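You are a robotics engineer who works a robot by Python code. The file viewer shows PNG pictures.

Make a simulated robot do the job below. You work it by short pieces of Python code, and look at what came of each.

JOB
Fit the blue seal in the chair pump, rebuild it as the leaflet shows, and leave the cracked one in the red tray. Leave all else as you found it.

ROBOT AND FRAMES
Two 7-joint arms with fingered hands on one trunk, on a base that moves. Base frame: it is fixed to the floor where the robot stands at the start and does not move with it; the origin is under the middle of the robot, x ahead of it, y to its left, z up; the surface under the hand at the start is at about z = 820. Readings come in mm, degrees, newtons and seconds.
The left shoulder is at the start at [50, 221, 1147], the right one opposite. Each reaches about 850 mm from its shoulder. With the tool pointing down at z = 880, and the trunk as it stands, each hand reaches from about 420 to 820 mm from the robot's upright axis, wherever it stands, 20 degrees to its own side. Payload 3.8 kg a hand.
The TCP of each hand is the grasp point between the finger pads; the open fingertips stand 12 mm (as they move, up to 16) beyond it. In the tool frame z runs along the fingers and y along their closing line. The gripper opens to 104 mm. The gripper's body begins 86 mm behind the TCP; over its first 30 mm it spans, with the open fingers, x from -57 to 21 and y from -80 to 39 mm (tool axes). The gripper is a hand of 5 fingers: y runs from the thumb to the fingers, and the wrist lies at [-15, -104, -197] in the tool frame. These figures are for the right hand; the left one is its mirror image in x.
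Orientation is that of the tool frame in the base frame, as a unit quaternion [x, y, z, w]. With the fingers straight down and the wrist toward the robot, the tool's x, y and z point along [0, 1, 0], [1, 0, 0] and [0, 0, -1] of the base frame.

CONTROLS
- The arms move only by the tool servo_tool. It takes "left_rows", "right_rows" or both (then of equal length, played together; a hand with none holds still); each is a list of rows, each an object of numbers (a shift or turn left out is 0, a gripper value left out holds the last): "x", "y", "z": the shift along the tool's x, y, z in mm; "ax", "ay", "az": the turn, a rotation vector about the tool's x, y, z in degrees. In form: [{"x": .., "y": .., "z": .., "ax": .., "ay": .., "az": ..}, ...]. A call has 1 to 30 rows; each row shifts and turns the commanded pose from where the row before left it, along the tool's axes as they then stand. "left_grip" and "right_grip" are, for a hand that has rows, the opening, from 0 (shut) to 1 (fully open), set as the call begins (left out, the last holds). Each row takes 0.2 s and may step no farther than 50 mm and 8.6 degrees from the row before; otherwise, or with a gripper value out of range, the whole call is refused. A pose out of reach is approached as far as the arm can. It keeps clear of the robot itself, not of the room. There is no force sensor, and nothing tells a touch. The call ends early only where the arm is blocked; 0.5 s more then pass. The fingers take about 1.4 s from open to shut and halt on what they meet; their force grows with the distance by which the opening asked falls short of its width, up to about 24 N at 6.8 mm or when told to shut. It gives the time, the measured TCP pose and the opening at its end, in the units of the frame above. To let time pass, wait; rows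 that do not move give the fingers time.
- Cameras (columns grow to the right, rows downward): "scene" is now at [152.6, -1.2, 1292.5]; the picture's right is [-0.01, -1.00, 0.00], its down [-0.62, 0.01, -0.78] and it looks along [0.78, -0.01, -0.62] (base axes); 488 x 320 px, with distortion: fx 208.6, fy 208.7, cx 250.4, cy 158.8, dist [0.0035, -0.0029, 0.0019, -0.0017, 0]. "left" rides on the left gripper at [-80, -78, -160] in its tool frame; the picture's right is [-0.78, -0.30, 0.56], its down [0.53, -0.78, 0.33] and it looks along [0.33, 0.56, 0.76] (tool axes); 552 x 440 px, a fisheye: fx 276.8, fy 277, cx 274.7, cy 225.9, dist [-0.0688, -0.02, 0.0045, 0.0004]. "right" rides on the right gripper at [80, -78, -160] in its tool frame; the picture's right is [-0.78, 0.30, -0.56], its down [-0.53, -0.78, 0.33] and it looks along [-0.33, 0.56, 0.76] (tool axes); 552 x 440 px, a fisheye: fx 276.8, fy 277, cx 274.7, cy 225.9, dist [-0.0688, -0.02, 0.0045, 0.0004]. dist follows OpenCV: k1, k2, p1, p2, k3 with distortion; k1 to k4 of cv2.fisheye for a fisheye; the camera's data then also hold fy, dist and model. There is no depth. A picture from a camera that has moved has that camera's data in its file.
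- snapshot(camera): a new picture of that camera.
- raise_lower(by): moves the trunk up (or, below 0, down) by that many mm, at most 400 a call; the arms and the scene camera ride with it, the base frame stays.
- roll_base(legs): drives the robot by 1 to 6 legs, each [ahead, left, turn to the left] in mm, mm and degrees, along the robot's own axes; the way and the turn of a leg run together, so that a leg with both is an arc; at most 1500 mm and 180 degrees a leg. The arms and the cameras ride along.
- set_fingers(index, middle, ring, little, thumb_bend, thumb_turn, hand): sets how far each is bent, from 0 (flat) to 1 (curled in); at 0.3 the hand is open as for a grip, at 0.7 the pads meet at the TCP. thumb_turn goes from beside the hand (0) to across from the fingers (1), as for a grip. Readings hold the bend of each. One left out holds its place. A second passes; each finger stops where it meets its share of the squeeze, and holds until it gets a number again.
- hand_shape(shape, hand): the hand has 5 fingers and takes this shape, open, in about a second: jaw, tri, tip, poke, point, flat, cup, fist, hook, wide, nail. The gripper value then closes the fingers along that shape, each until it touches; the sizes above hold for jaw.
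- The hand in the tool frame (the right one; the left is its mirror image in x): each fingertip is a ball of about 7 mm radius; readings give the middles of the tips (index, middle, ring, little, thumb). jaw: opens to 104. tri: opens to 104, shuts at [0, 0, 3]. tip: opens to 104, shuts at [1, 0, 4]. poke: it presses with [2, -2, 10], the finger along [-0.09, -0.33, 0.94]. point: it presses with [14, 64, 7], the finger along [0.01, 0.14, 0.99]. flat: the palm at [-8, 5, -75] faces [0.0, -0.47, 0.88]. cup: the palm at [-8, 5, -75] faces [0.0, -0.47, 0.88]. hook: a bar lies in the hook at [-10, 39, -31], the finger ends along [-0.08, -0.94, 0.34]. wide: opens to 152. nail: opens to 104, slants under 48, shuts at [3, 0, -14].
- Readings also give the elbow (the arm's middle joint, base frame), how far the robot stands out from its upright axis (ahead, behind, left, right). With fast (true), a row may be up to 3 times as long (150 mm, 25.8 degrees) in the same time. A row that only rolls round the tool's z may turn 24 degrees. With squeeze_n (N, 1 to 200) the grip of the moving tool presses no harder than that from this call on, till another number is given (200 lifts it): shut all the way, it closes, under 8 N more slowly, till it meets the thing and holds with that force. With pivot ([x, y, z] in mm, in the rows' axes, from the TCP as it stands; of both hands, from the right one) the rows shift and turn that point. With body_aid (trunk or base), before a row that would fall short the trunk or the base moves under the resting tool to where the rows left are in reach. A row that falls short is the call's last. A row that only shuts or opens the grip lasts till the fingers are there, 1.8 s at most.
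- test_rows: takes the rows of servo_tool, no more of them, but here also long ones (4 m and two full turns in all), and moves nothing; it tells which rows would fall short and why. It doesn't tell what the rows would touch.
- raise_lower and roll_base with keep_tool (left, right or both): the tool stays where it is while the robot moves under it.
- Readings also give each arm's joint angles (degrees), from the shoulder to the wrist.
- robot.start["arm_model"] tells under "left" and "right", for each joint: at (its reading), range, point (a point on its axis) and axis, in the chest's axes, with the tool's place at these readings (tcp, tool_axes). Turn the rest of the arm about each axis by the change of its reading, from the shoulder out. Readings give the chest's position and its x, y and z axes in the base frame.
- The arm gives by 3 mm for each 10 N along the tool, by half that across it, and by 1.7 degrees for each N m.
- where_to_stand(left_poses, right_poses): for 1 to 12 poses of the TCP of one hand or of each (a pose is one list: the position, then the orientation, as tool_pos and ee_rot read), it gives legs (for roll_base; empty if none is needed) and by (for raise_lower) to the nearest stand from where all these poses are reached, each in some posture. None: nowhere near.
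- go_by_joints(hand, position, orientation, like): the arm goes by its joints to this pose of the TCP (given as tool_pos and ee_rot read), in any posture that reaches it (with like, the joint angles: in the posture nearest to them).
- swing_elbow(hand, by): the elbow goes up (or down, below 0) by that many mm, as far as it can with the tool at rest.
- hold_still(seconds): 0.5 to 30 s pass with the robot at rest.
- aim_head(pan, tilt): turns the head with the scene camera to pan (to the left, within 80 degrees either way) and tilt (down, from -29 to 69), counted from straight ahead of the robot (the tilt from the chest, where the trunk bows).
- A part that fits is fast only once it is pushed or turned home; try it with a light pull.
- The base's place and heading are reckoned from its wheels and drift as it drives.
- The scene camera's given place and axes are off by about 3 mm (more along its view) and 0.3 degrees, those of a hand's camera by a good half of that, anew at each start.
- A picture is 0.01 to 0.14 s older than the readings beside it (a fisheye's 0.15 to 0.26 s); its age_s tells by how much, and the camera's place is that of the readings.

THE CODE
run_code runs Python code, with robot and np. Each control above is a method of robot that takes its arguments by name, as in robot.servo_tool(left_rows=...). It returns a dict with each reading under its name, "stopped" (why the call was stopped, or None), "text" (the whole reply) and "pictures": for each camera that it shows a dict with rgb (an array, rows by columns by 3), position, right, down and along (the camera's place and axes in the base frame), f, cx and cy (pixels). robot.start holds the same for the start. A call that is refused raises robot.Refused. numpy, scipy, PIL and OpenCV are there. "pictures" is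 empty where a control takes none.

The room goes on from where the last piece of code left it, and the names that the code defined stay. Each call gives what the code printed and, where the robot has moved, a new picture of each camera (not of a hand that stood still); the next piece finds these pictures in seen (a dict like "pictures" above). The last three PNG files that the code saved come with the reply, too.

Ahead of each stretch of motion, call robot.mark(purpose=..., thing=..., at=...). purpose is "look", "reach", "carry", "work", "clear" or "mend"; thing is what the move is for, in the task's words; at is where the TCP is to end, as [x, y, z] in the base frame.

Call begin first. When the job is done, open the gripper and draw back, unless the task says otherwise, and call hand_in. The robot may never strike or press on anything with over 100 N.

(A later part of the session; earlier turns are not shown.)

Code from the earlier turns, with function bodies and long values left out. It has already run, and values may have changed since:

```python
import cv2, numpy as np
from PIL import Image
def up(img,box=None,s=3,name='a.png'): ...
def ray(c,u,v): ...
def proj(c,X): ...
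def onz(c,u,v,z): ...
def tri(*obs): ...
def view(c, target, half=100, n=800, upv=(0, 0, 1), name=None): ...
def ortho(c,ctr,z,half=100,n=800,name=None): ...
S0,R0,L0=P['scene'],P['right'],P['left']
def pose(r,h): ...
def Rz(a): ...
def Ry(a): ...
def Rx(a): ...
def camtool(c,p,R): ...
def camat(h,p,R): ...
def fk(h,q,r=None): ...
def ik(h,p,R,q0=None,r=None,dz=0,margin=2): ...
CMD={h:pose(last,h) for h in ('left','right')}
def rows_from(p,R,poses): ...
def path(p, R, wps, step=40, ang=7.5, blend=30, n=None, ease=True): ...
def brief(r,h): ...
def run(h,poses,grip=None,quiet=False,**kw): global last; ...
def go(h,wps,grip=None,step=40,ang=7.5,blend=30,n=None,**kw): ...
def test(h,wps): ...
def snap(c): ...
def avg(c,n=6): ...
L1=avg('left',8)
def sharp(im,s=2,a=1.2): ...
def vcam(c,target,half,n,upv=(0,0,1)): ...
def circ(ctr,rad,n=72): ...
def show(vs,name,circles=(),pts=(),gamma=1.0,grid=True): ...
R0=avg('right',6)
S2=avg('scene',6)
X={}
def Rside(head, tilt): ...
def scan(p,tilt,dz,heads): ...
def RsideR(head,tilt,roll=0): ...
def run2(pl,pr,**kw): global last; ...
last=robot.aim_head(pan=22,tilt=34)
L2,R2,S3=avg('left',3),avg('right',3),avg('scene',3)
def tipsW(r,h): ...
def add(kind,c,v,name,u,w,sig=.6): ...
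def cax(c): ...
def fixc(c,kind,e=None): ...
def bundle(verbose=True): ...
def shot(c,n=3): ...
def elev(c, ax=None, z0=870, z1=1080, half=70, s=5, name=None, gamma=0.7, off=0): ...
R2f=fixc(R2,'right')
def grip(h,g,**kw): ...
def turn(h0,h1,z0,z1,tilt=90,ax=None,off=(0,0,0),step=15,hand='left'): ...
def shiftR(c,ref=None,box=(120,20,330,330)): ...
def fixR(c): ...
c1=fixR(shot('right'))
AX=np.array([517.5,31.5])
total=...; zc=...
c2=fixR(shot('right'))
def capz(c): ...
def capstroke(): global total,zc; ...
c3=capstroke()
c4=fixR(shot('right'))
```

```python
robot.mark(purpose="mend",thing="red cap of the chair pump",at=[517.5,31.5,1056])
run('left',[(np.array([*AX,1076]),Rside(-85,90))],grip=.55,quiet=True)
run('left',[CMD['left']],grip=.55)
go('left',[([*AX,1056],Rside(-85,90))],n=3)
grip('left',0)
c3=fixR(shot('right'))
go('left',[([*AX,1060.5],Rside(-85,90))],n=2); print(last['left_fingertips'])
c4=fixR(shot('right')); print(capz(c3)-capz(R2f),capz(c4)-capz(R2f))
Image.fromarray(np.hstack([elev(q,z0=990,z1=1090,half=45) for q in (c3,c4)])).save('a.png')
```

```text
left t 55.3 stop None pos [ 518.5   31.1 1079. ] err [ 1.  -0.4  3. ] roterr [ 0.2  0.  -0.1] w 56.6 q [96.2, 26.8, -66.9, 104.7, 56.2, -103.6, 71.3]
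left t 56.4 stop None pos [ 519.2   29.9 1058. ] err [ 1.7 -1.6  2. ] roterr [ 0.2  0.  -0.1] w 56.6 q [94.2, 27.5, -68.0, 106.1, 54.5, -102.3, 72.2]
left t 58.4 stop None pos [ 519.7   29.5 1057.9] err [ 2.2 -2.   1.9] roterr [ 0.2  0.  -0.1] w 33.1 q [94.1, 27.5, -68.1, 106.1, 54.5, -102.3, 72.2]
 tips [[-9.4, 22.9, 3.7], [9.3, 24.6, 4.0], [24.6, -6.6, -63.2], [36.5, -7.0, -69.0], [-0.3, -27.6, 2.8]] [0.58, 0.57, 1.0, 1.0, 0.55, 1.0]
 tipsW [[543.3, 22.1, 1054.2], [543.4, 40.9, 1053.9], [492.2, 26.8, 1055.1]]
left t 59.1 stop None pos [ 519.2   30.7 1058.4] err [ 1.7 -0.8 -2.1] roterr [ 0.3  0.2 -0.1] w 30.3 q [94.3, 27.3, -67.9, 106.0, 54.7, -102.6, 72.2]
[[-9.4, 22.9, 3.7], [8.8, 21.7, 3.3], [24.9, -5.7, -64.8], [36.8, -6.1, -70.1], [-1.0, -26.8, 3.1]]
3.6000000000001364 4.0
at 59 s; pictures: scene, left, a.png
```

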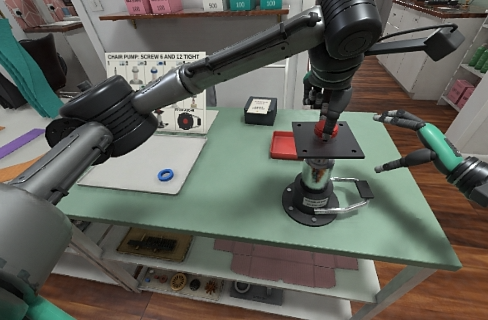

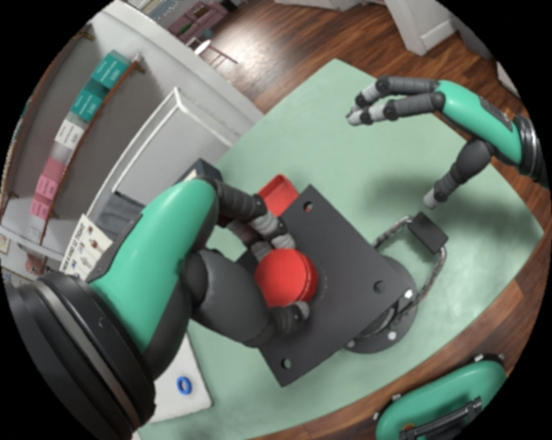

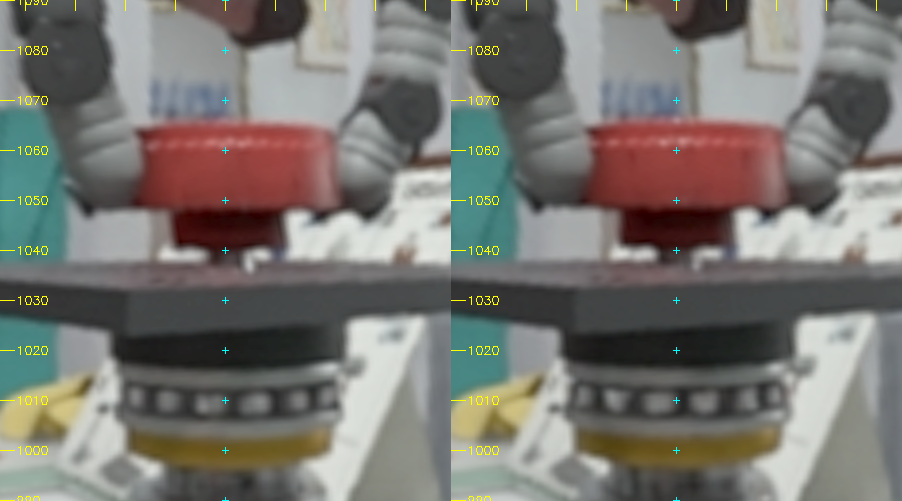

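```python
robot.mark(purpose="work",thing="red cap of the chair pump",at=[517.5,31.5,1059])
run('left',[(np.array([*AX,1057]),Rside(-85,90))],grip=.52)
def resync(h='left',k=1.0):
    p,R=pose(last,h); CMD[h]=(CMD[h][0]+k*(p-CMD[h][0]),CMD[h][1])
resync(k=.8)
run('left',turn(-85,-212,1058.5,1057.5,step=22))
grip('left',0)
c3=fixR(shot('right'))
run('left',turn(-212,-85,1057.5,1060,step=14)); print(last['left_fingertips'])
c4=fixR(shot('right')); print(capz(c3)-capz(R2f),capz(c4)-capz(R2f))
Image.fromarray(np.hstack([elev(q,z0=990,z1=1090,half=45) for q in (c3,c4)])).save('a.png')
```

```text
left t 60.5 stop None pos [ 519.4   31.4 1058.2] err [ 1.9 -0.1  1.2] roterr [ 0.2  0.  -0.1] w 54.0 q [94.1, 27.4, -67.9, 106.2, 54.5, -102.5, 72.3]
left t 63.0 stop None pos [ 515.9   31.2 1058.5] err [-1.6 -0.3  1. ] roterr [-0.3  0.3  0.1] w 53.9 q [91.5, 17.8, -57.0, 64.5, 107.7, -104.6, -68.5]
left t 64.5 stop None pos [ 516.9   30.6 1058.2] err [-0.6 -0.9  0.7] roterr [-0.3  0.3  0.1] w 33.6 q [91.5, 17.8, -57.0, 64.4, 107.7, -104.5, -68.5]
 tips [[-8.7, 23.4, 3.7], [8.5, 23.0, 4.2], [24.7, -7.6, -60.1], [36.4, -7.9, -66.1], [-0.8, -27.0, 3.4]] [0.58, 0.58, 0.98, 0.99, 0.55, 1.0]
 tipsW [[497.1, 15.3, 1054.7], [511.9, 6.6, 1054.1], [530.5, 53.9, 1054.6]]
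left t 67.1 stop None pos [ 517.1   31.7 1058. ] err [-0.4  0.2 -2. ] roterr [-0.4 -0.3 -0.1] w 30.7 q [95.5, 28.4, -68.9, 106.8, 55.8, -101.4, 73.2]
[[-8.7, 23.4, 3.7], [10.3, 22.9, 4.3], [25.5, -5.2, -65.5], [36.6, -5.5, -69.4], [-0.4, -26.3, 3.3]]
Traceback (most recent call last):
  File "code29", line 11, in <module>
    c4=fixR(shot('right')); print(capz(c3)-capz(R2f),capz(c4)-capz(R2f))
                                  ~~~~^^^^
  File "code26", line 4, in capz
    idx=np.where(red)[0]; return 1110-idx.min()/5
                                      ~~~~~~~^^
ValueError: zero-size array to reduction operation minimum which has no identity
at 67 s; pictures: scene
```

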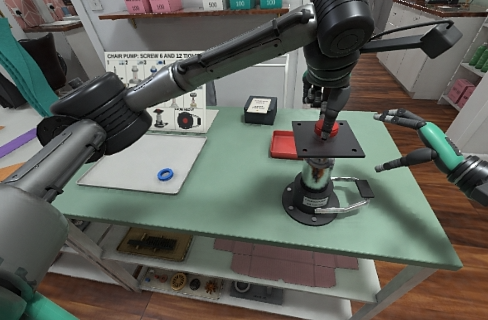

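```python
print(capz(c4)-capz(R2f))
Image.fromarray(np.hstack([elev(q,z0=1010,z1=1085,half=35,s=9) for q in (c3,c4)])).save('a.png')
Lb=shot('left',4); up(sharp(Lb['rgb'])[220:340,235:355],None,7,'b.png')
```

```text
4.400000000000091
at 67 s; pictures: a.png, b.png
```

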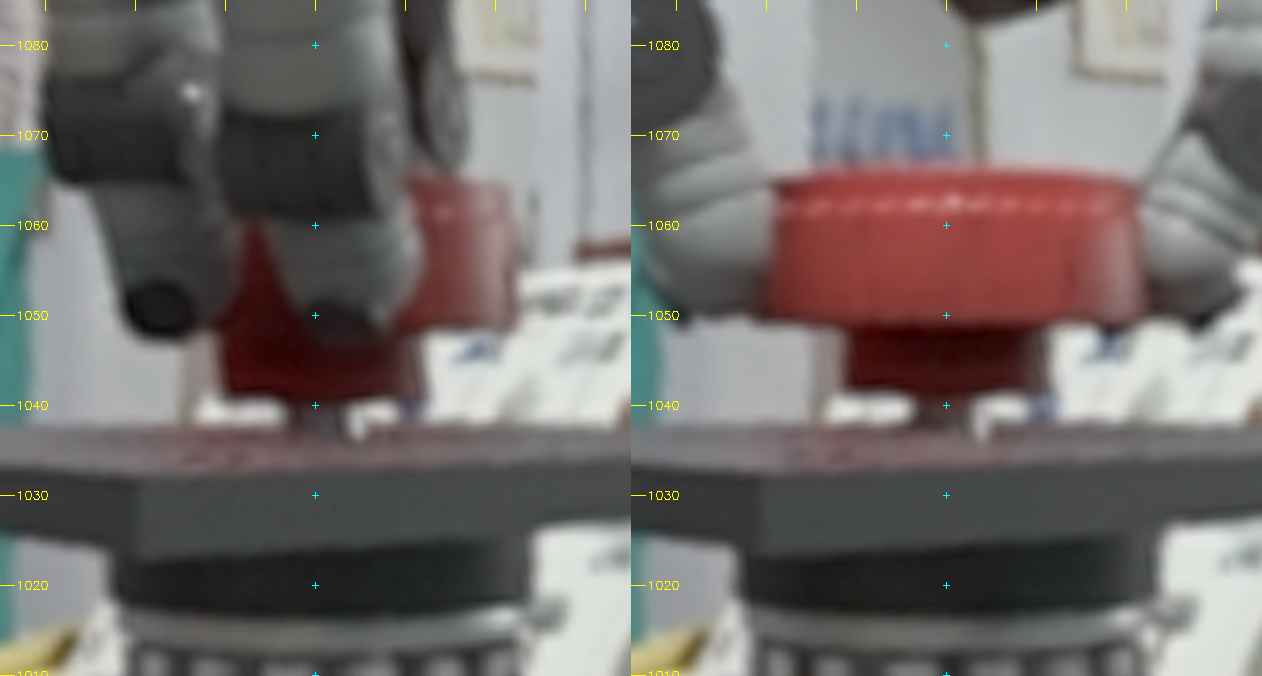

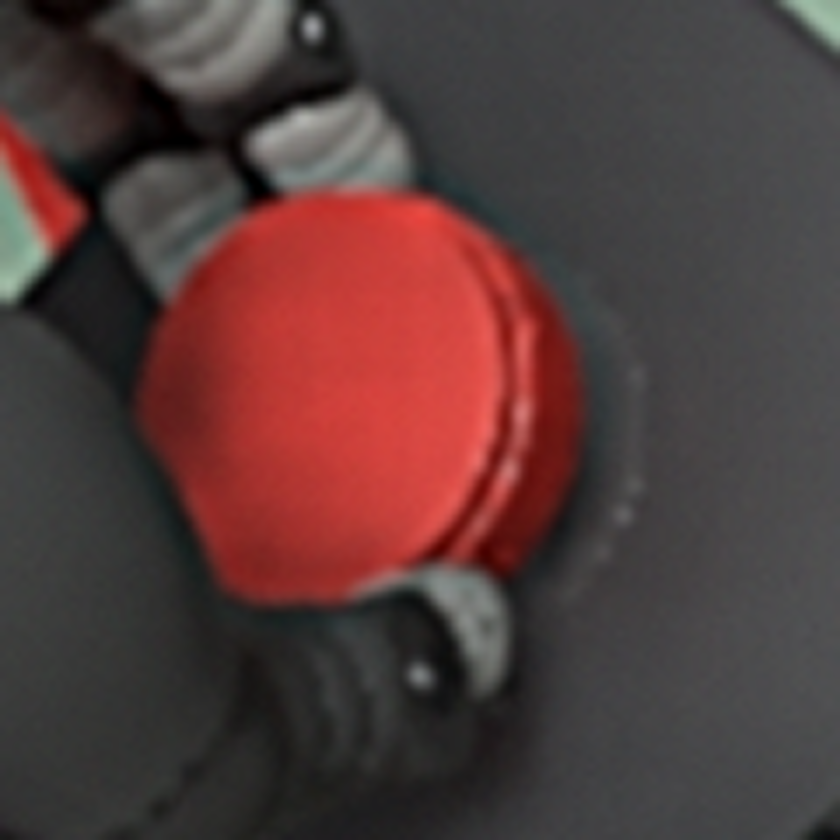

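```python
zc=1057.8; total=882; prev=4.4
def capstroke():
    global zc,total
    run('left',[(np.array([*AX,zc+.5]),Rside(-85,90))],grip=.52,quiet=True)
    run('left',turn(-85,-212,zc+.5,zc,step=22))
    run('left',[CMD['left']],grip=0,quiet=True)
    run('left',turn(-212,-85,zc,zc+3,step=14)); total+=127; zc+=.6
    c=fixR(shot('right')); dz=capz(c)-capz(R2f); print(total,dz); return c,dz
for k in range(2):
    c5,dz=capstroke()
    if dz-prev>1.3 or dz<prev+.1: break
    prev=dz
Image.fromarray(np.hstack([elev(q,z0=1010,z1=1085,half=35,s=9) for q in (c4,c5)])).save('a.png')
```

```text
left t 69.9 stop None pos [ 517.4   30.9 1057.7] err [-0.1 -0.6 -0.1] roterr [ 0.  -0.3 -0.3] w 54.5 q [91.6, 18.1, -57.8, 64.5, 107.9, -104.1, -69.1]
left t 73.8 stop None pos [ 517.5   32.2 1059.8] err [ 0.   0.7 -1. ] roterr [-0.2  0.1  0.1] w 32.1 q [97.6, 28.7, -71.0, 106.5, 57.6, -100.4, 74.0]
1009 5.600000000000136
left t 76.6 stop None pos [ 517.3   30.9 1060.4] err [-0.2 -0.6  2. ] roterr [-0.5  0.4 -0.4] w 54.3 q [91.5, 17.8, -57.3, 64.1, 108.0, -104.5, -69.0]
left t 80.7 stop None pos [ 517.1   32.1 1062.3] err [-0.4  0.6  0.9] roterr [-0.4 -0.3  0.1] w 31.3 q [98.2, 29.0, -71.7, 106.6, 58.0, -99.7, 74.5]
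1136 6.800000000000182
at 81 s; pictures: scene, a.png
```

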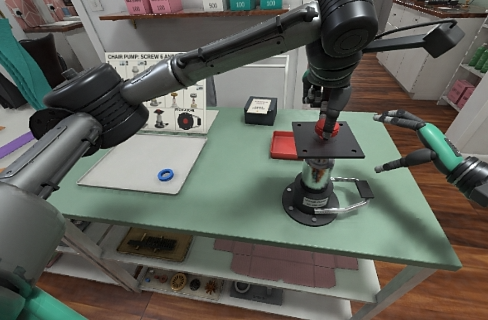

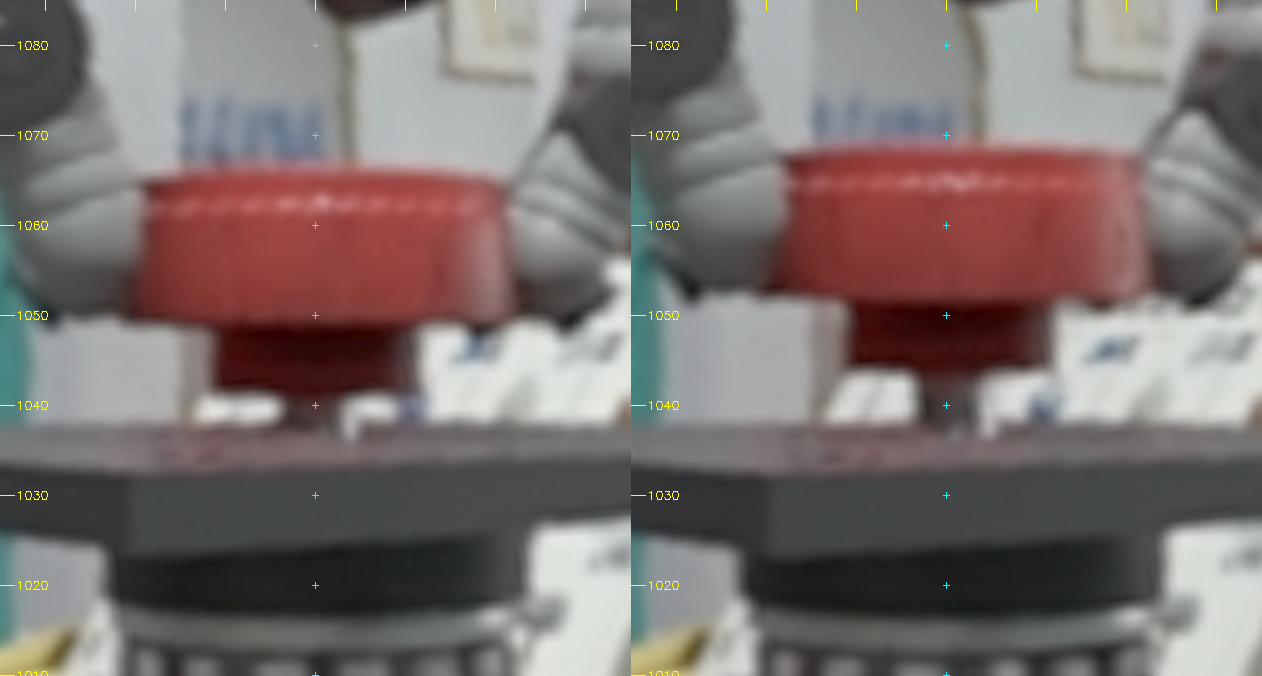

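```python
go('left',[(CMD['left'][0]+[0,0,4],Rside(-85,90))],n=2); print(last['left_fingertips'])
c6=fixR(shot('right')); print(capz(c6)-capz(R2f))
Image.fromarray(np.hstack([elev(q,z0=1010,z1=1085,half=35,s=9) for q in (c5,c6)])).save('a.png')
```

```text
left t 81.6 stop None pos [ 517.6   31.4 1067.4] err [ 0.1 -0.1  2. ] roterr [-0.2 -0.1 -0.1] w 31.0 q [98.6, 28.7, -71.4, 106.1, 58.4, -100.2, 74.0]
[[-8.6, 23.6, 4.3], [9.6, 23.0, 3.8], [25.2, -4.1, -65.0], [37.0, -6.5, -70.1], [0.0, -27.6, 3.1]]
11.200000000000045
at 82 s; pictures: scene, left, a.png
```

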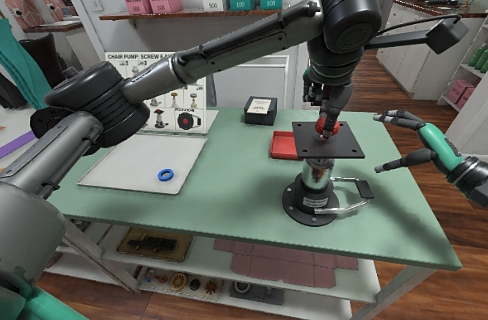

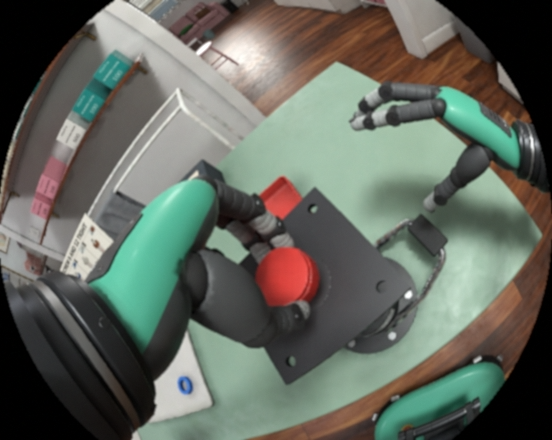

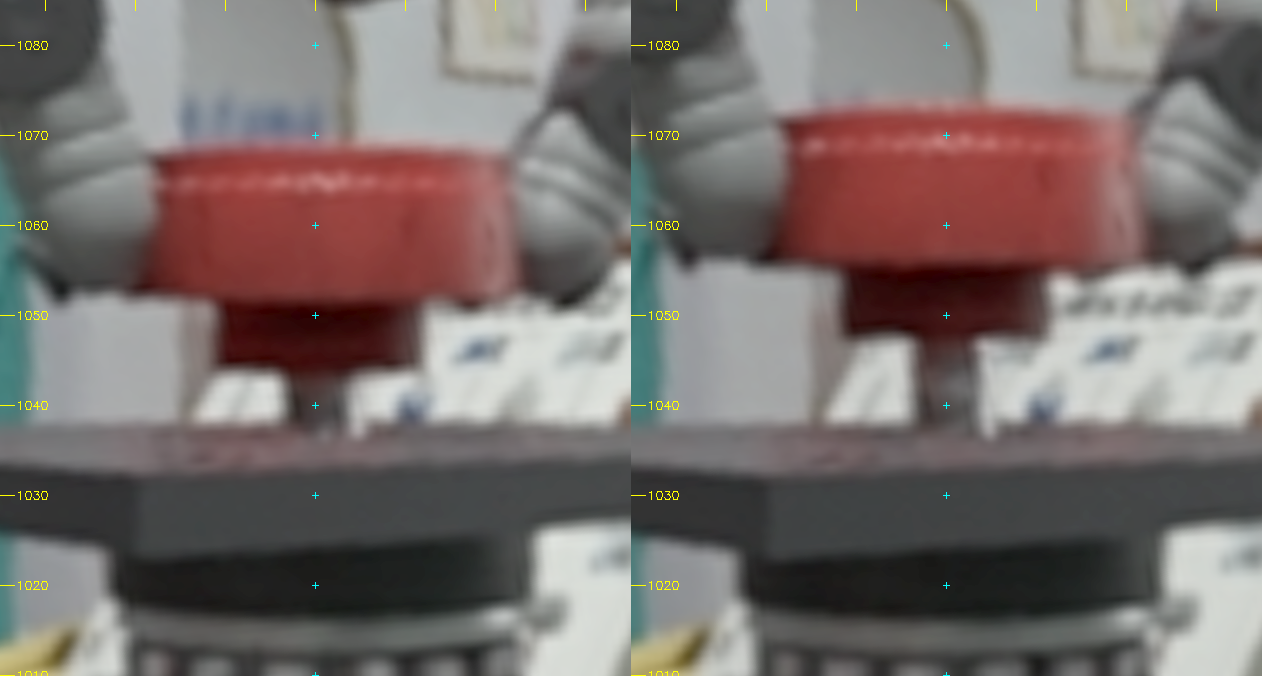

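```python
S3f,S0f,S2f,L0f,L1f,L2f,R0f=fixc(S3,'scene'),fixc(S0,'scene'),fixc(S2,'scene'),fixc(L0,'left'),fixc(L1,'left'),fixc(L2,'left'),fixc(R0,'right')
Sn=shot('scene'); Ln=shot('left')
ims=[ortho(q,(520,450),822,200,600) for q in (S2f,Ln,R2f)]
Image.fromarray(np.hstack(ims)).save('a.png')
ims=[ortho(q,(560,0),820,320,480) for q in (S0f,R0f,L2f)]
Image.fromarray(np.hstack(ims)).save('b.png')
def blob(c,test,near,rad=25):
    u=proj(c,near); im=c['rgb'].astype(float); m=test(im[...,0],im[...,1],im[...,2]); yy,xx=np.mgrid[:m.shape[0],:m.shape[1]]
    m&=np.hypot(xx-u[0],yy-u[1])<rad
    hull=cv2.convexHull(np.c_[xx[m],yy[m]].astype(np.int32)); M=cv2.moments(hull); return c,M['m10']/M['m00'],M['m01']/M['m00']
blue=lambda r,g,b:(b>1.45*r)&(b>1.15*g)&(b>60)
print(tri(*[blob(q,blue,[470,482,826]) for q in (S0f,S2f,Sn,Ln,R2f)]))
```

```text
(array([464.5, 468.6, 830.6]), [[0.2, -0.1], [0.0, 0.1], [0.0, -0.0], [-0.6, -0.5], [-0.5, 0.3]])
at 82 s; pictures: a.png, b.png
```

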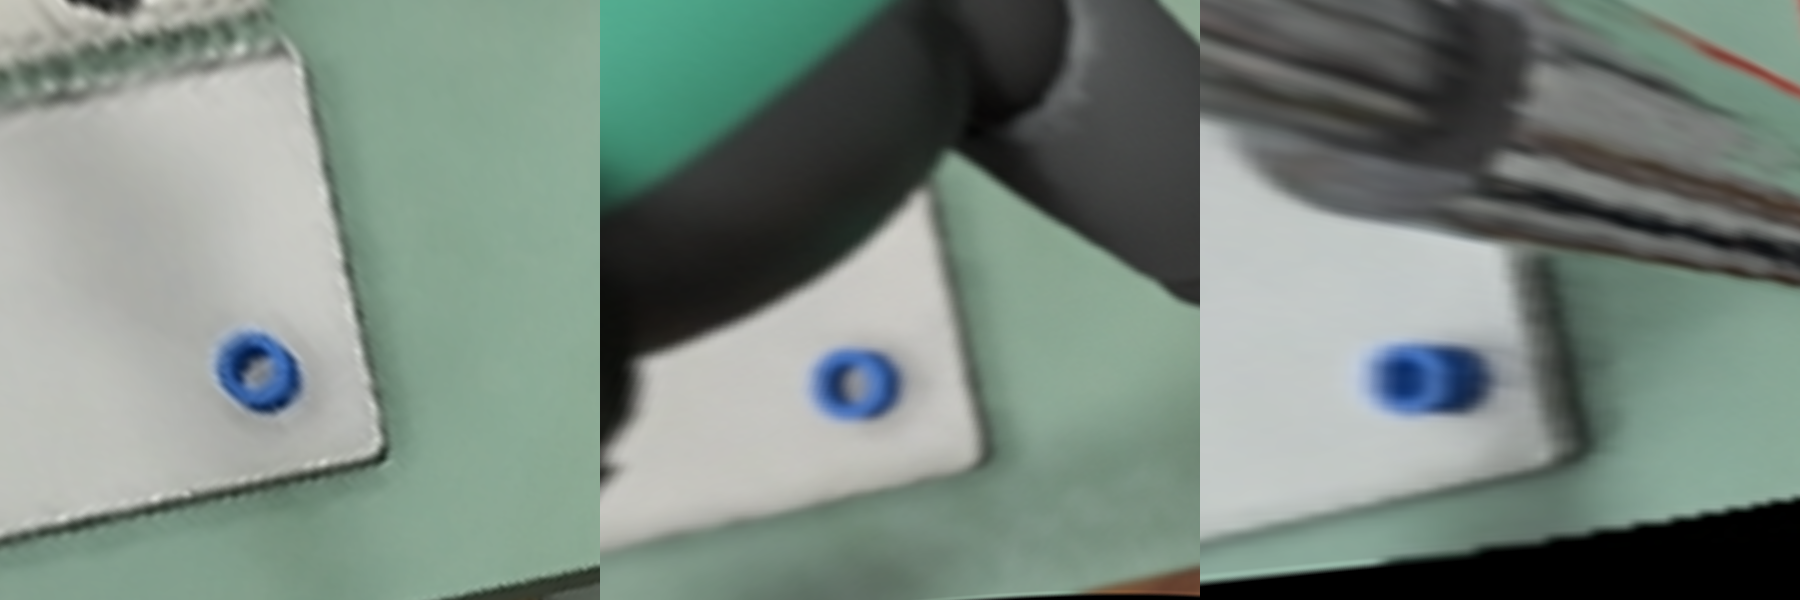

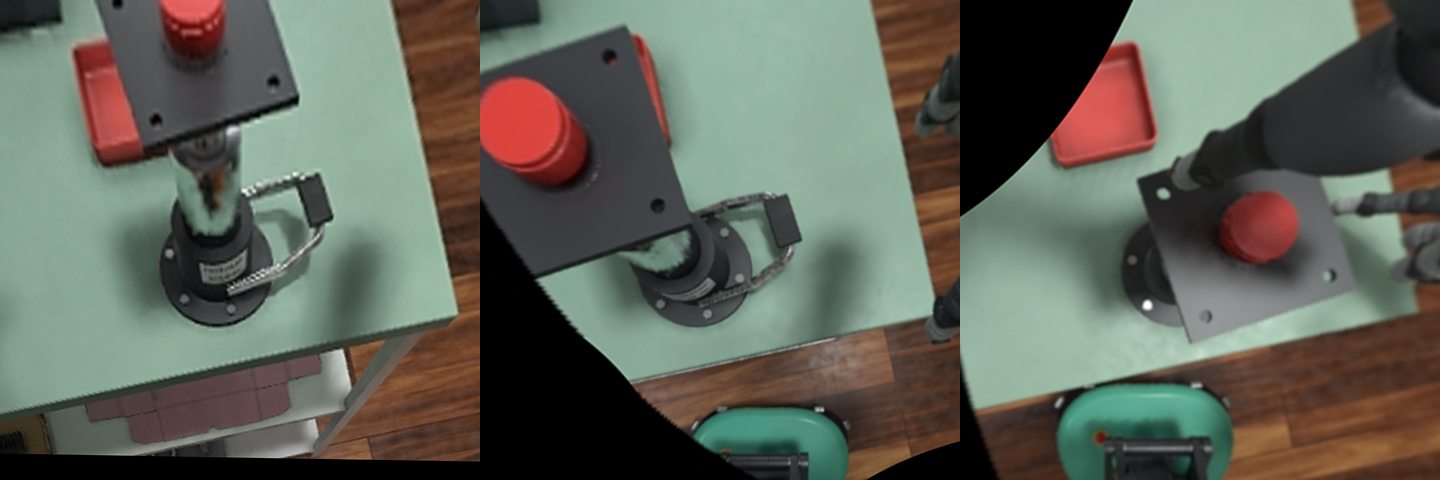

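```python
CMD['left']=(CMD['left'][0]+[0,0,1.5],CMD['left'][1])
SP={'cap':np.array([650,330.])}
robot.mark(purpose="carry",thing="red cap of the chair pump",at=[650,330,839.5])
Rc=Rside(-85,90); R1=Rside(-72,90)
ps=path(*CMD['left'],[([*AX,1088],Rc)],step=10,ease=False)
ps+=path(*ps[-1],[([560,200,1085],Rc),([650,330,930],R1),([650,330,850],R1)],step=45,blend=70)
ps+=path(*ps[-1],[([650,330,839.5],R1)],step=6,ease=False)
run('left',ps); print(last['left_fingertips'])
Sn=shot('scene'); Rn=fixR(shot('right'))
Image.fromarray(np.hstack([elev(Rn,z0=990,z1=1080,half=45,s=7),elev(Rn,ax=SP['cap'],z0=800,z1=890,half=45,s=7)])).save('a.png')
```

```text
left t 85.4 stop None pos [649.8 330.  838.8] err [-0.2  0.  -0.7] roterr [ 0.3 -0.2 -0. ] w 31.0 q [76.0, 51.6, -76.3, 79.5, 47.5, -59.3, 54.7]
[[-8.6, 23.6, 4.3], [9.6, 23.0, 3.8], [25.2, -4.1, -65.0], [37.0, -6.5, -70.1], [-0.4, -25.6, 3.6]]
at 85 s; pictures: scene, left, a.png
```

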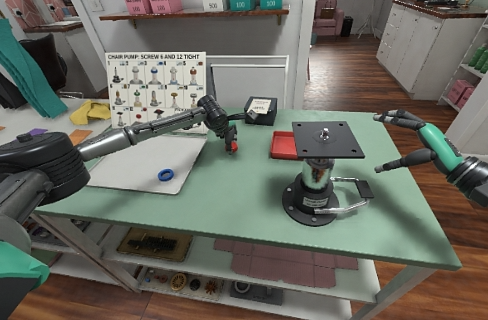

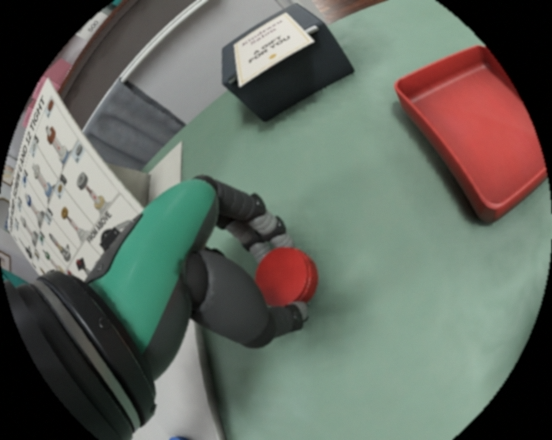

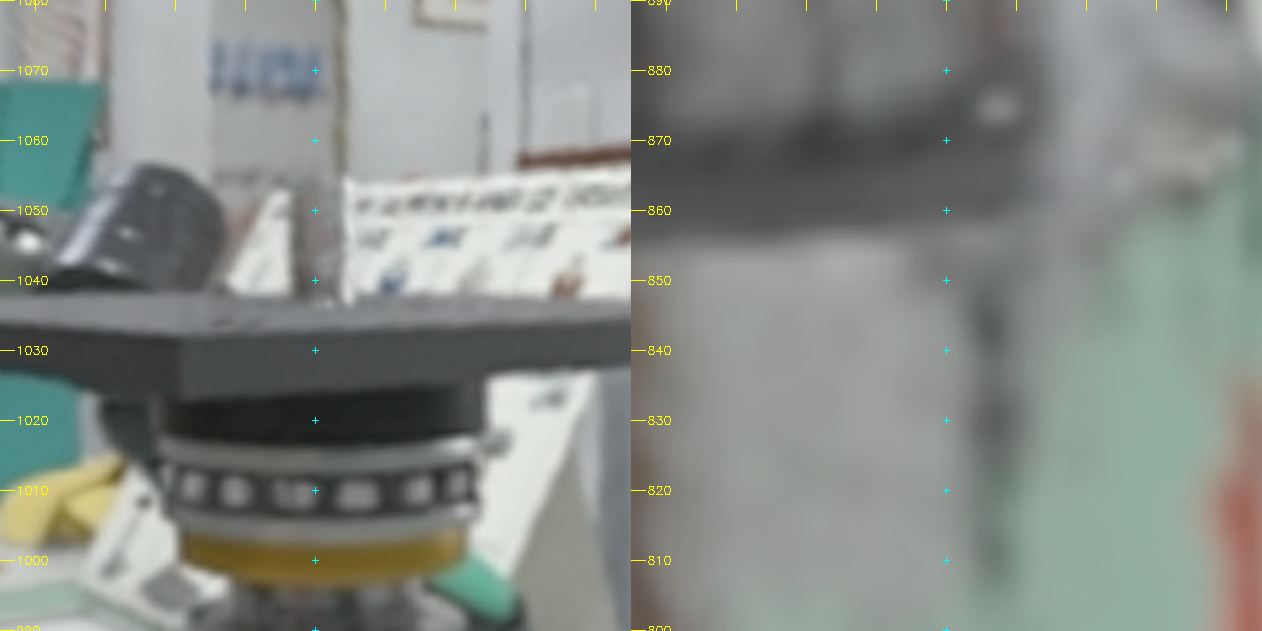

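```python
La=shot('left')
robot.mark(purpose="clear",thing="red cap of the chair pump",at=[650,330,900])
grip('left',.55)
Lb=shot('left')
red=lambda r,g,b:(r>1.7*g)&(r>50)
up(np.hstack([La['rgb'][230:330,245:345],Lb['rgb'][230:330,245:345]]),None,6,'a.png')
print('plate heading',np.degrees(np.arctan2(*(X['hFR']+X['hFL']-X['hNR']-X['hNL'])[[1,0]])),np.linalg.norm(X['cNR']-X['cNL']),np.linalg.norm(X['cFR']-X['cNR']))
ortho(Sn,AX,1036.5,100,600,'b.png')
```

```text
left t 87.0 stop None pos [650.1 330.  838.3] err [ 0.1  0.  -1.2] roterr [ 0.3 -0.  -0. ] w 57.7 q [76.0, 51.6, -76.3, 79.4, 47.5, -59.3, 54.6]
 tips [[-8.9, 35.8, 3.6], [8.8, 36.3, 4.4], [25.3, -6.7, -55.5], [35.7, -8.2, -62.6], [0.4, -37.2, 3.7]] [0.48, 0.48, 0.95, 0.96, 0.48, 1.0]
 tipsW [[686.9, 332.6, 834.7], [681.9, 349.6, 834.0], [614.6, 318.9, 834.5]]
plate heading 18.333664808964873 118.28273625239046 118.97960329853115
at 87 s; pictures: scene, left, a.png, b.png
```

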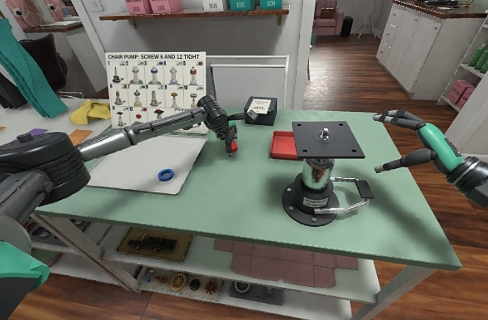

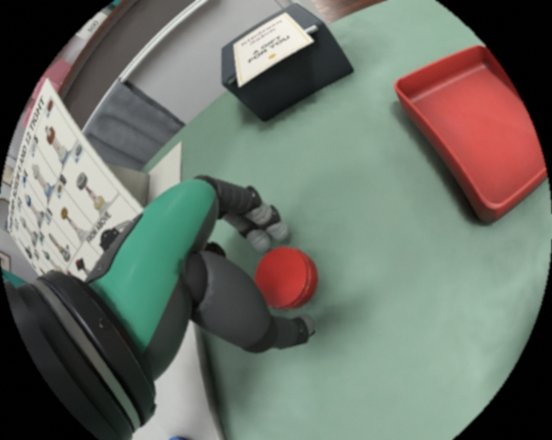

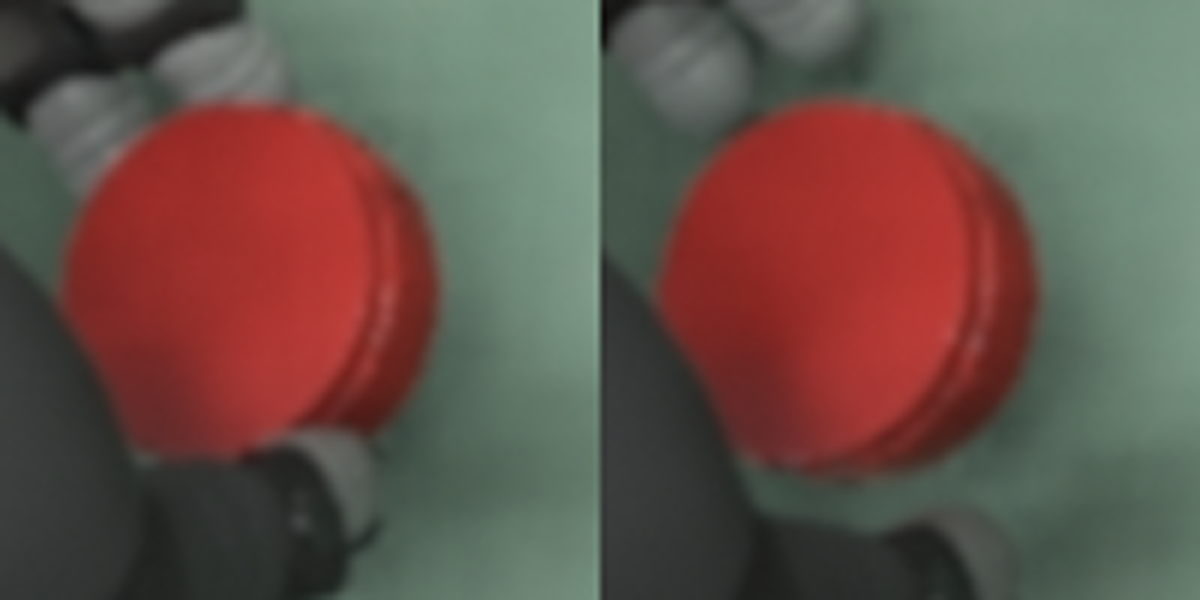

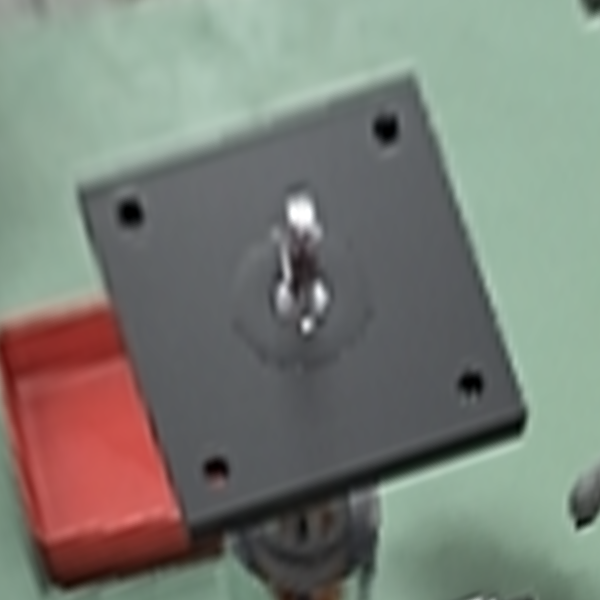

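```python
CMD['left']=(CMD['left'][0]+[0,0,-.7],CMD['left'][1])
AX=np.array([517.8,31.2])
Rp=Rside(-71.7,90); pp=np.array([*AX,0])-Rp.apply([4,0,0])
robot.mark(purpose="reach",thing="seat plate of the chair pump",at=[*pp[:2],1035])
go('left',[([650,330,920],R1),([570,210,1080],Rp),(pp+[0,0,1078],Rp)],grip=1,step=48,blend=70)
last=robot.hand_shape(shape='wide',hand='left'); print(last['left_fingertips'],last['left_gripper_width'])
go('left',[(pp+[0,0,1048],Rp)],grip=.9,step=15); print(last['left_fingertips'],tipsW(last,'left'))
Rn=fixR(shot('right')); elev(Rn,z0=980,z1=1120,half=110,s=5,name='a.png')
```

```text
left t 89.9 stop None pos [ 516.7   28.2 1076.6] err [-2.4  0.8 -1.4] roterr [ 0.1 -0.1 -0.1] w 97.2 q [107.7, 24.7, -79.2, 101.5, 63.6, -104.3, 87.9]
[[-6.7, 82.0, -13.6], [10.9, 82.1, -11.7], [28.5, 74.6, -11.3], [46.8, 68.8, -27.7], [0.2, -83.4, -13.9]] 150.6
left t 92.0 stop None pos [ 518.3   27.7 1047.4] err [-0.8  0.3 -0.6] roterr [ 0.   0.  -0.2] w 138.2 q [104.7, 25.4, -80.8, 103.3, 60.9, -102.5, 89.6]
[[-5.6, 72.5, -7.6], [11.3, 74.6, -6.9], [26.9, 77.2, -10.2], [44.1, 71.7, -31.7], [0.0, -70.6, -4.6]] [[ 588.9   44.9 1055. ]
 [ 585.7   61.7 1054.3]
 [ 583.3   77.3 1057.6]
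 [ 572.7   91.9 1079.1]
 [ 451.2    5.7 1052. ]]
at 92 s; pictures: scene, left, a.png
```

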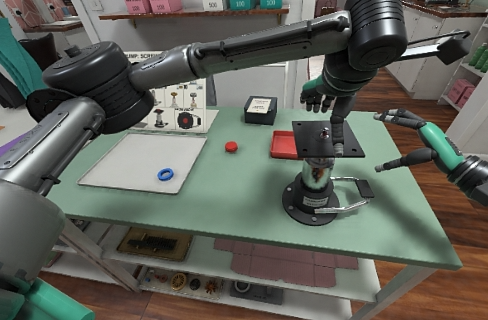

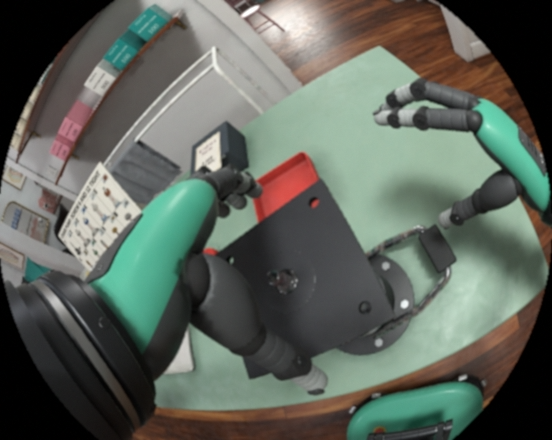

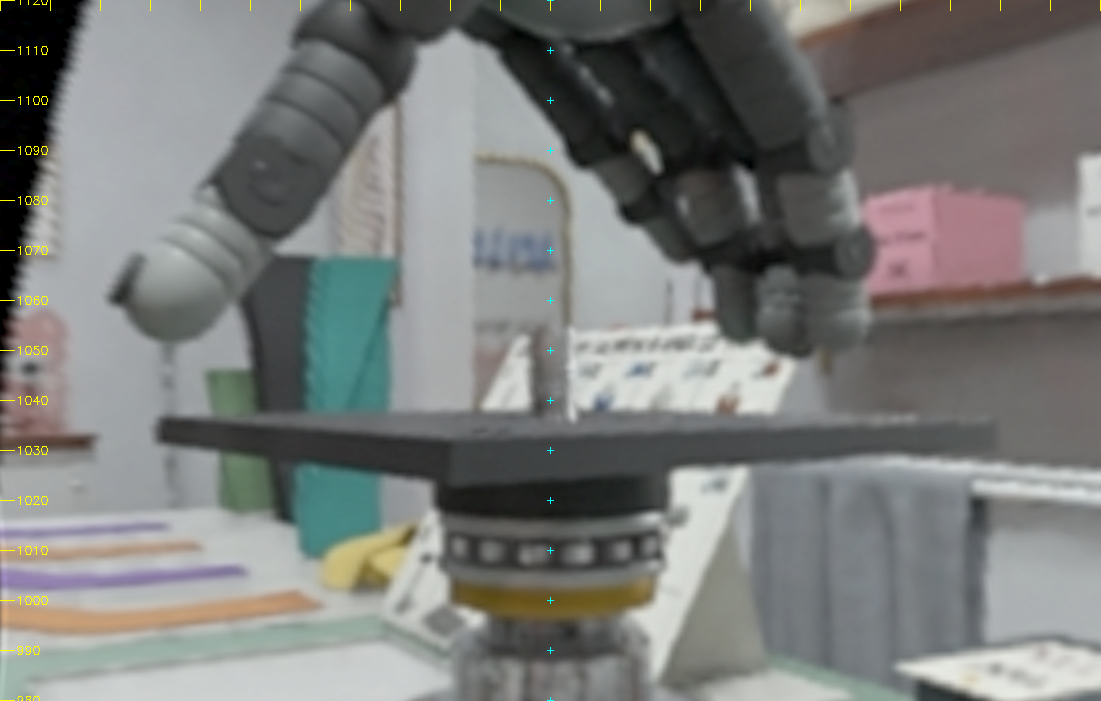

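```python
r=robot.snapshot(camera='scene'); print(r.keys())
# plate centre at tool x=+4, y=+5; tilted 2 deg so both sides' tips are level
Rp=Rside(-71.7,90)*Rx(2)
print(Rp.apply([[0,-62,0],[0,71,-5]]))
```

```text
dict_keys(['stopped', 'text', 'taken', 'pictures'])
[[-58.8 -19.5   2.2]
 [ 67.5  22.3   2.5]]
at 92 s; pictures: none, as the robot has not moved
```

```python
CMD['left']=(CMD['left'][0]+[-.8,0.3,-.6],CMD['left'][1])
pp=np.array([*AX,0])-Rside(-71.7,90).apply([4,3,0])
go('left',[(pp+[0,0,1029],Rp)],grip=1,n=4); print(last['left_fingertips'],tipsW(last,'left'))
Rn=fixR(shot('right')); elev(Rn,z0=980,z1=1120,half=120,s=5,name='a.png')
```

```text
left t 93.3 stop None pos [ 515.8   26.5 1029. ] err [-0.4  0.   0. ] roterr [-0.1 -0.1 -0.1] w 152.0 q [102.7, 25.7, -81.2, 103.4, 60.9, -101.5, 90.0]
[[-6.4, 80.6, -13.5], [11.4, 83.0, -13.7], [27.5, 82.2, -16.9], [45.1, 74.6, -35.3], [-1.3, -83.1, -14.5]] [[ 594.7   45.8 1039.8]
 [ 591.4   63.4 1039.9]
 [ 585.8   78.5 1043.1]
 [ 573.6   93.1 1061.7]
 [ 437.8   -0.5 1046.3]]
at 93 s; pictures: scene, left, a.png
```

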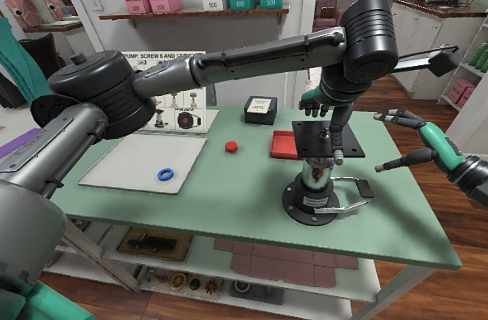

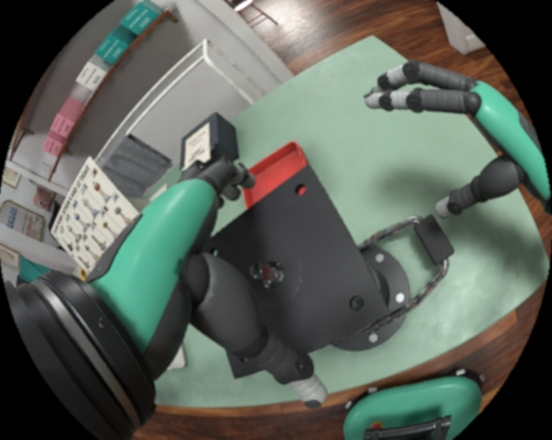

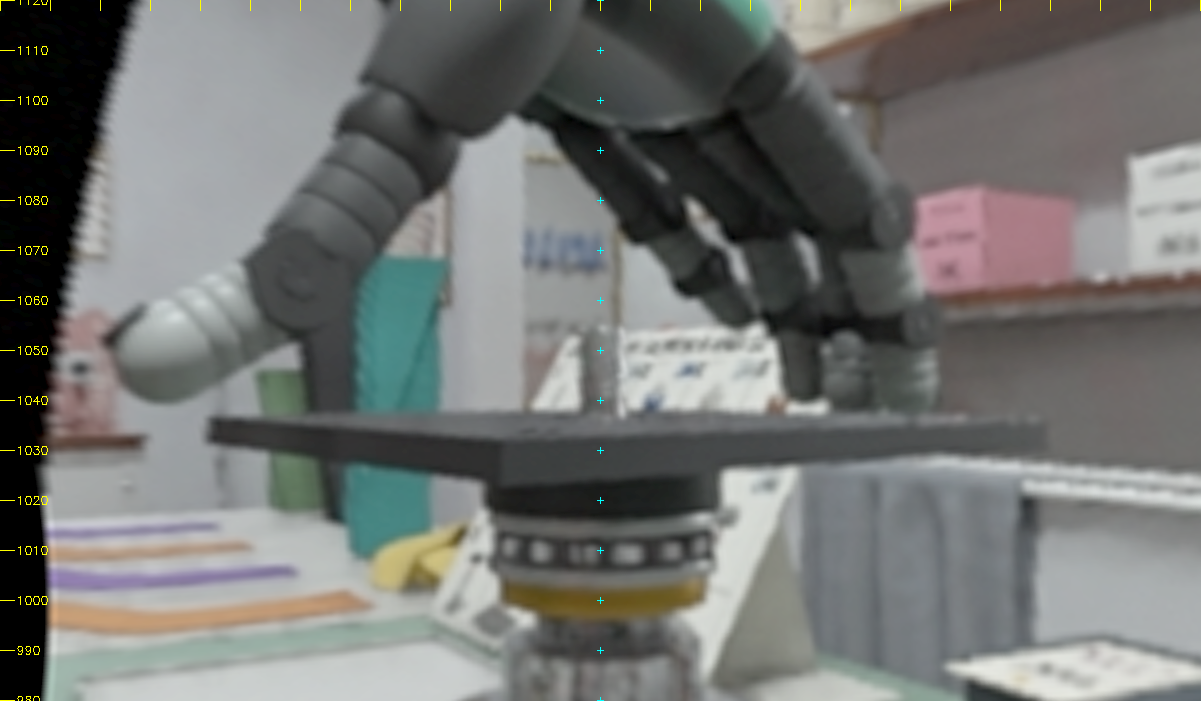

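```python
grip('left',0)
Rn=fixR(shot('right')); elev(Rn,z0=980,z1=1120,half=120,s=5,name='a.png')
```

```text
left t 95.5 stop None pos [ 516.3   26.8 1029.5] err [0.1 0.3 0.5] roterr [-0.1 -0.1 -0.3] w 115.5 q [102.7, 25.8, -81.1, 103.3, 60.9, -101.4, 89.8]
 tips [[-6.3, 66.8, -1.7], [11.1, 64.9, 1.4], [27.4, 66.1, -3.5], [43.1, 56.7, -18.9], [-0.8, -64.1, -1.2]] [0.25, 0.27, 0.26, 0.32, 0.13, 0.97]
 tipsW [[581.8, 41.4, 1029.0], [574.5, 57.4, 1025.9], [455.6, 6.3, 1032.8]]
at 96 s; pictures: scene, left, a.png
```

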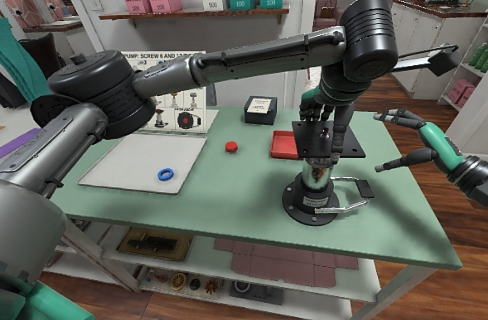

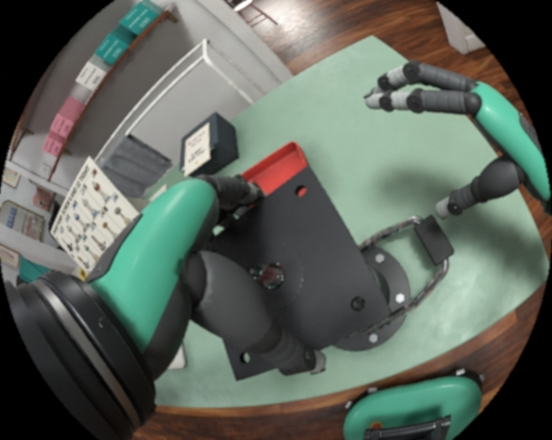

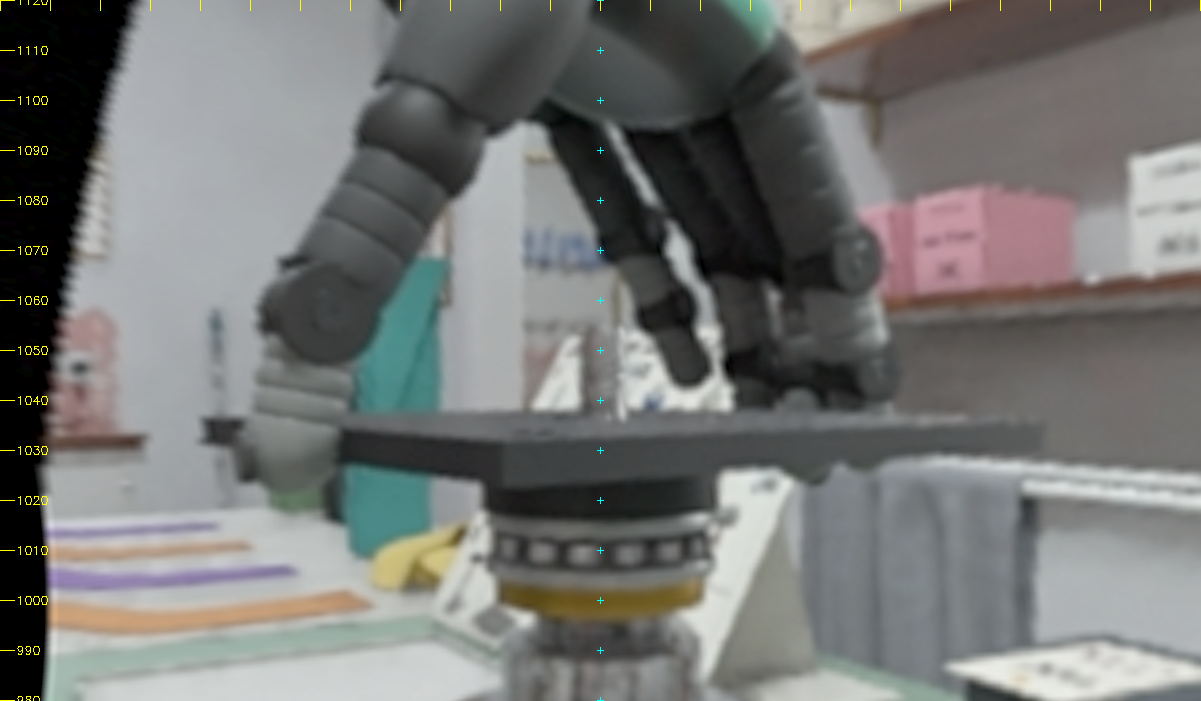

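```python
robot.mark(purpose="carry",thing="seat plate of the chair pump",at=[520,270,830])
go('left',[(pp+[0,0,1043],Rp)],n=4); print(last['left_fingertips'])
Rn=fixR(shot('right')); elev(Rn,z0=980,z1=1120,half=120,s=5,name='a.png')
```

```text
left t 96.8 stop None pos [ 522.1   29.5 1046. ] err [5.9 3.  3. ] roterr [-0.6  0.9  0.1] w 95.1 q [104.3, 25.4, -80.4, 101.0, 63.3, -101.7, 88.3]
[[-5.6, 61.0, 1.9], [11.3, 60.6, 3.1], [26.5, 62.2, -1.5], [42.4, 58.0, -19.9], [0.1, -31.8, 4.4]]
at 97 s; pictures: scene, left, a.png
```

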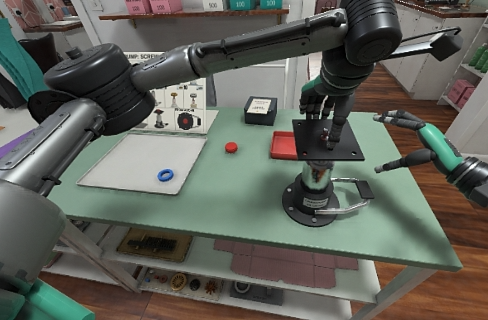

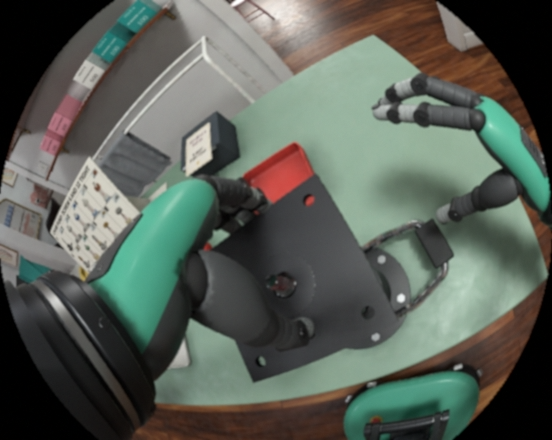

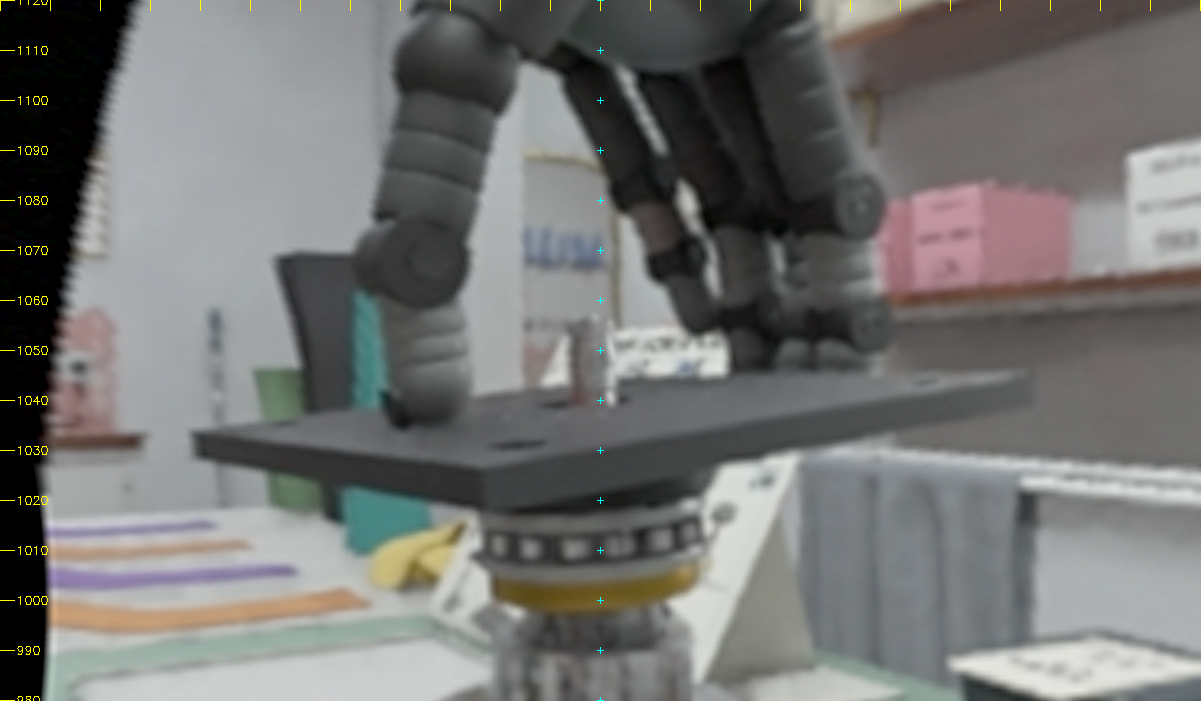

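```python
robot.mark(purpose="mend",thing="seat plate of the chair pump",at=[516,27,1043])
grip('left',1)
Rn=fixR(shot('right')); elev(Rn,z0=980,z1=1120,half=120,s=5,name='a.png')
Sn=shot('scene')
up(np.hstack([R2f['rgb'][130:440,20:260],Rn['rgb'][130:440,20:260]]),None,3,'b.png')
```

```text
left t 98.0 stop None pos [ 515.6   26.4 1043.7] err [-0.6 -0.1  0.7] roterr [ 0.1  0.1 -0.1] w 152.0 q [104.3, 25.3, -81.0, 102.2, 62.5, -102.0, 89.2]
 tips [[-5.4, 83.4, -14.1], [11.2, 83.3, -13.1], [27.0, 84.1, -16.6], [44.9, 76.5, -36.8], [0.0, -84.3, -16.3]] [0.14, 0.16, 0.12, 0.0, 0.0, 1.0]
 tipsW [[596.9, 47.5, 1054.8], [591.6, 63.2, 1053.8], [436.1, 0.2, 1063.0]]
at 98 s; pictures: scene, left, a.png, b.png
```

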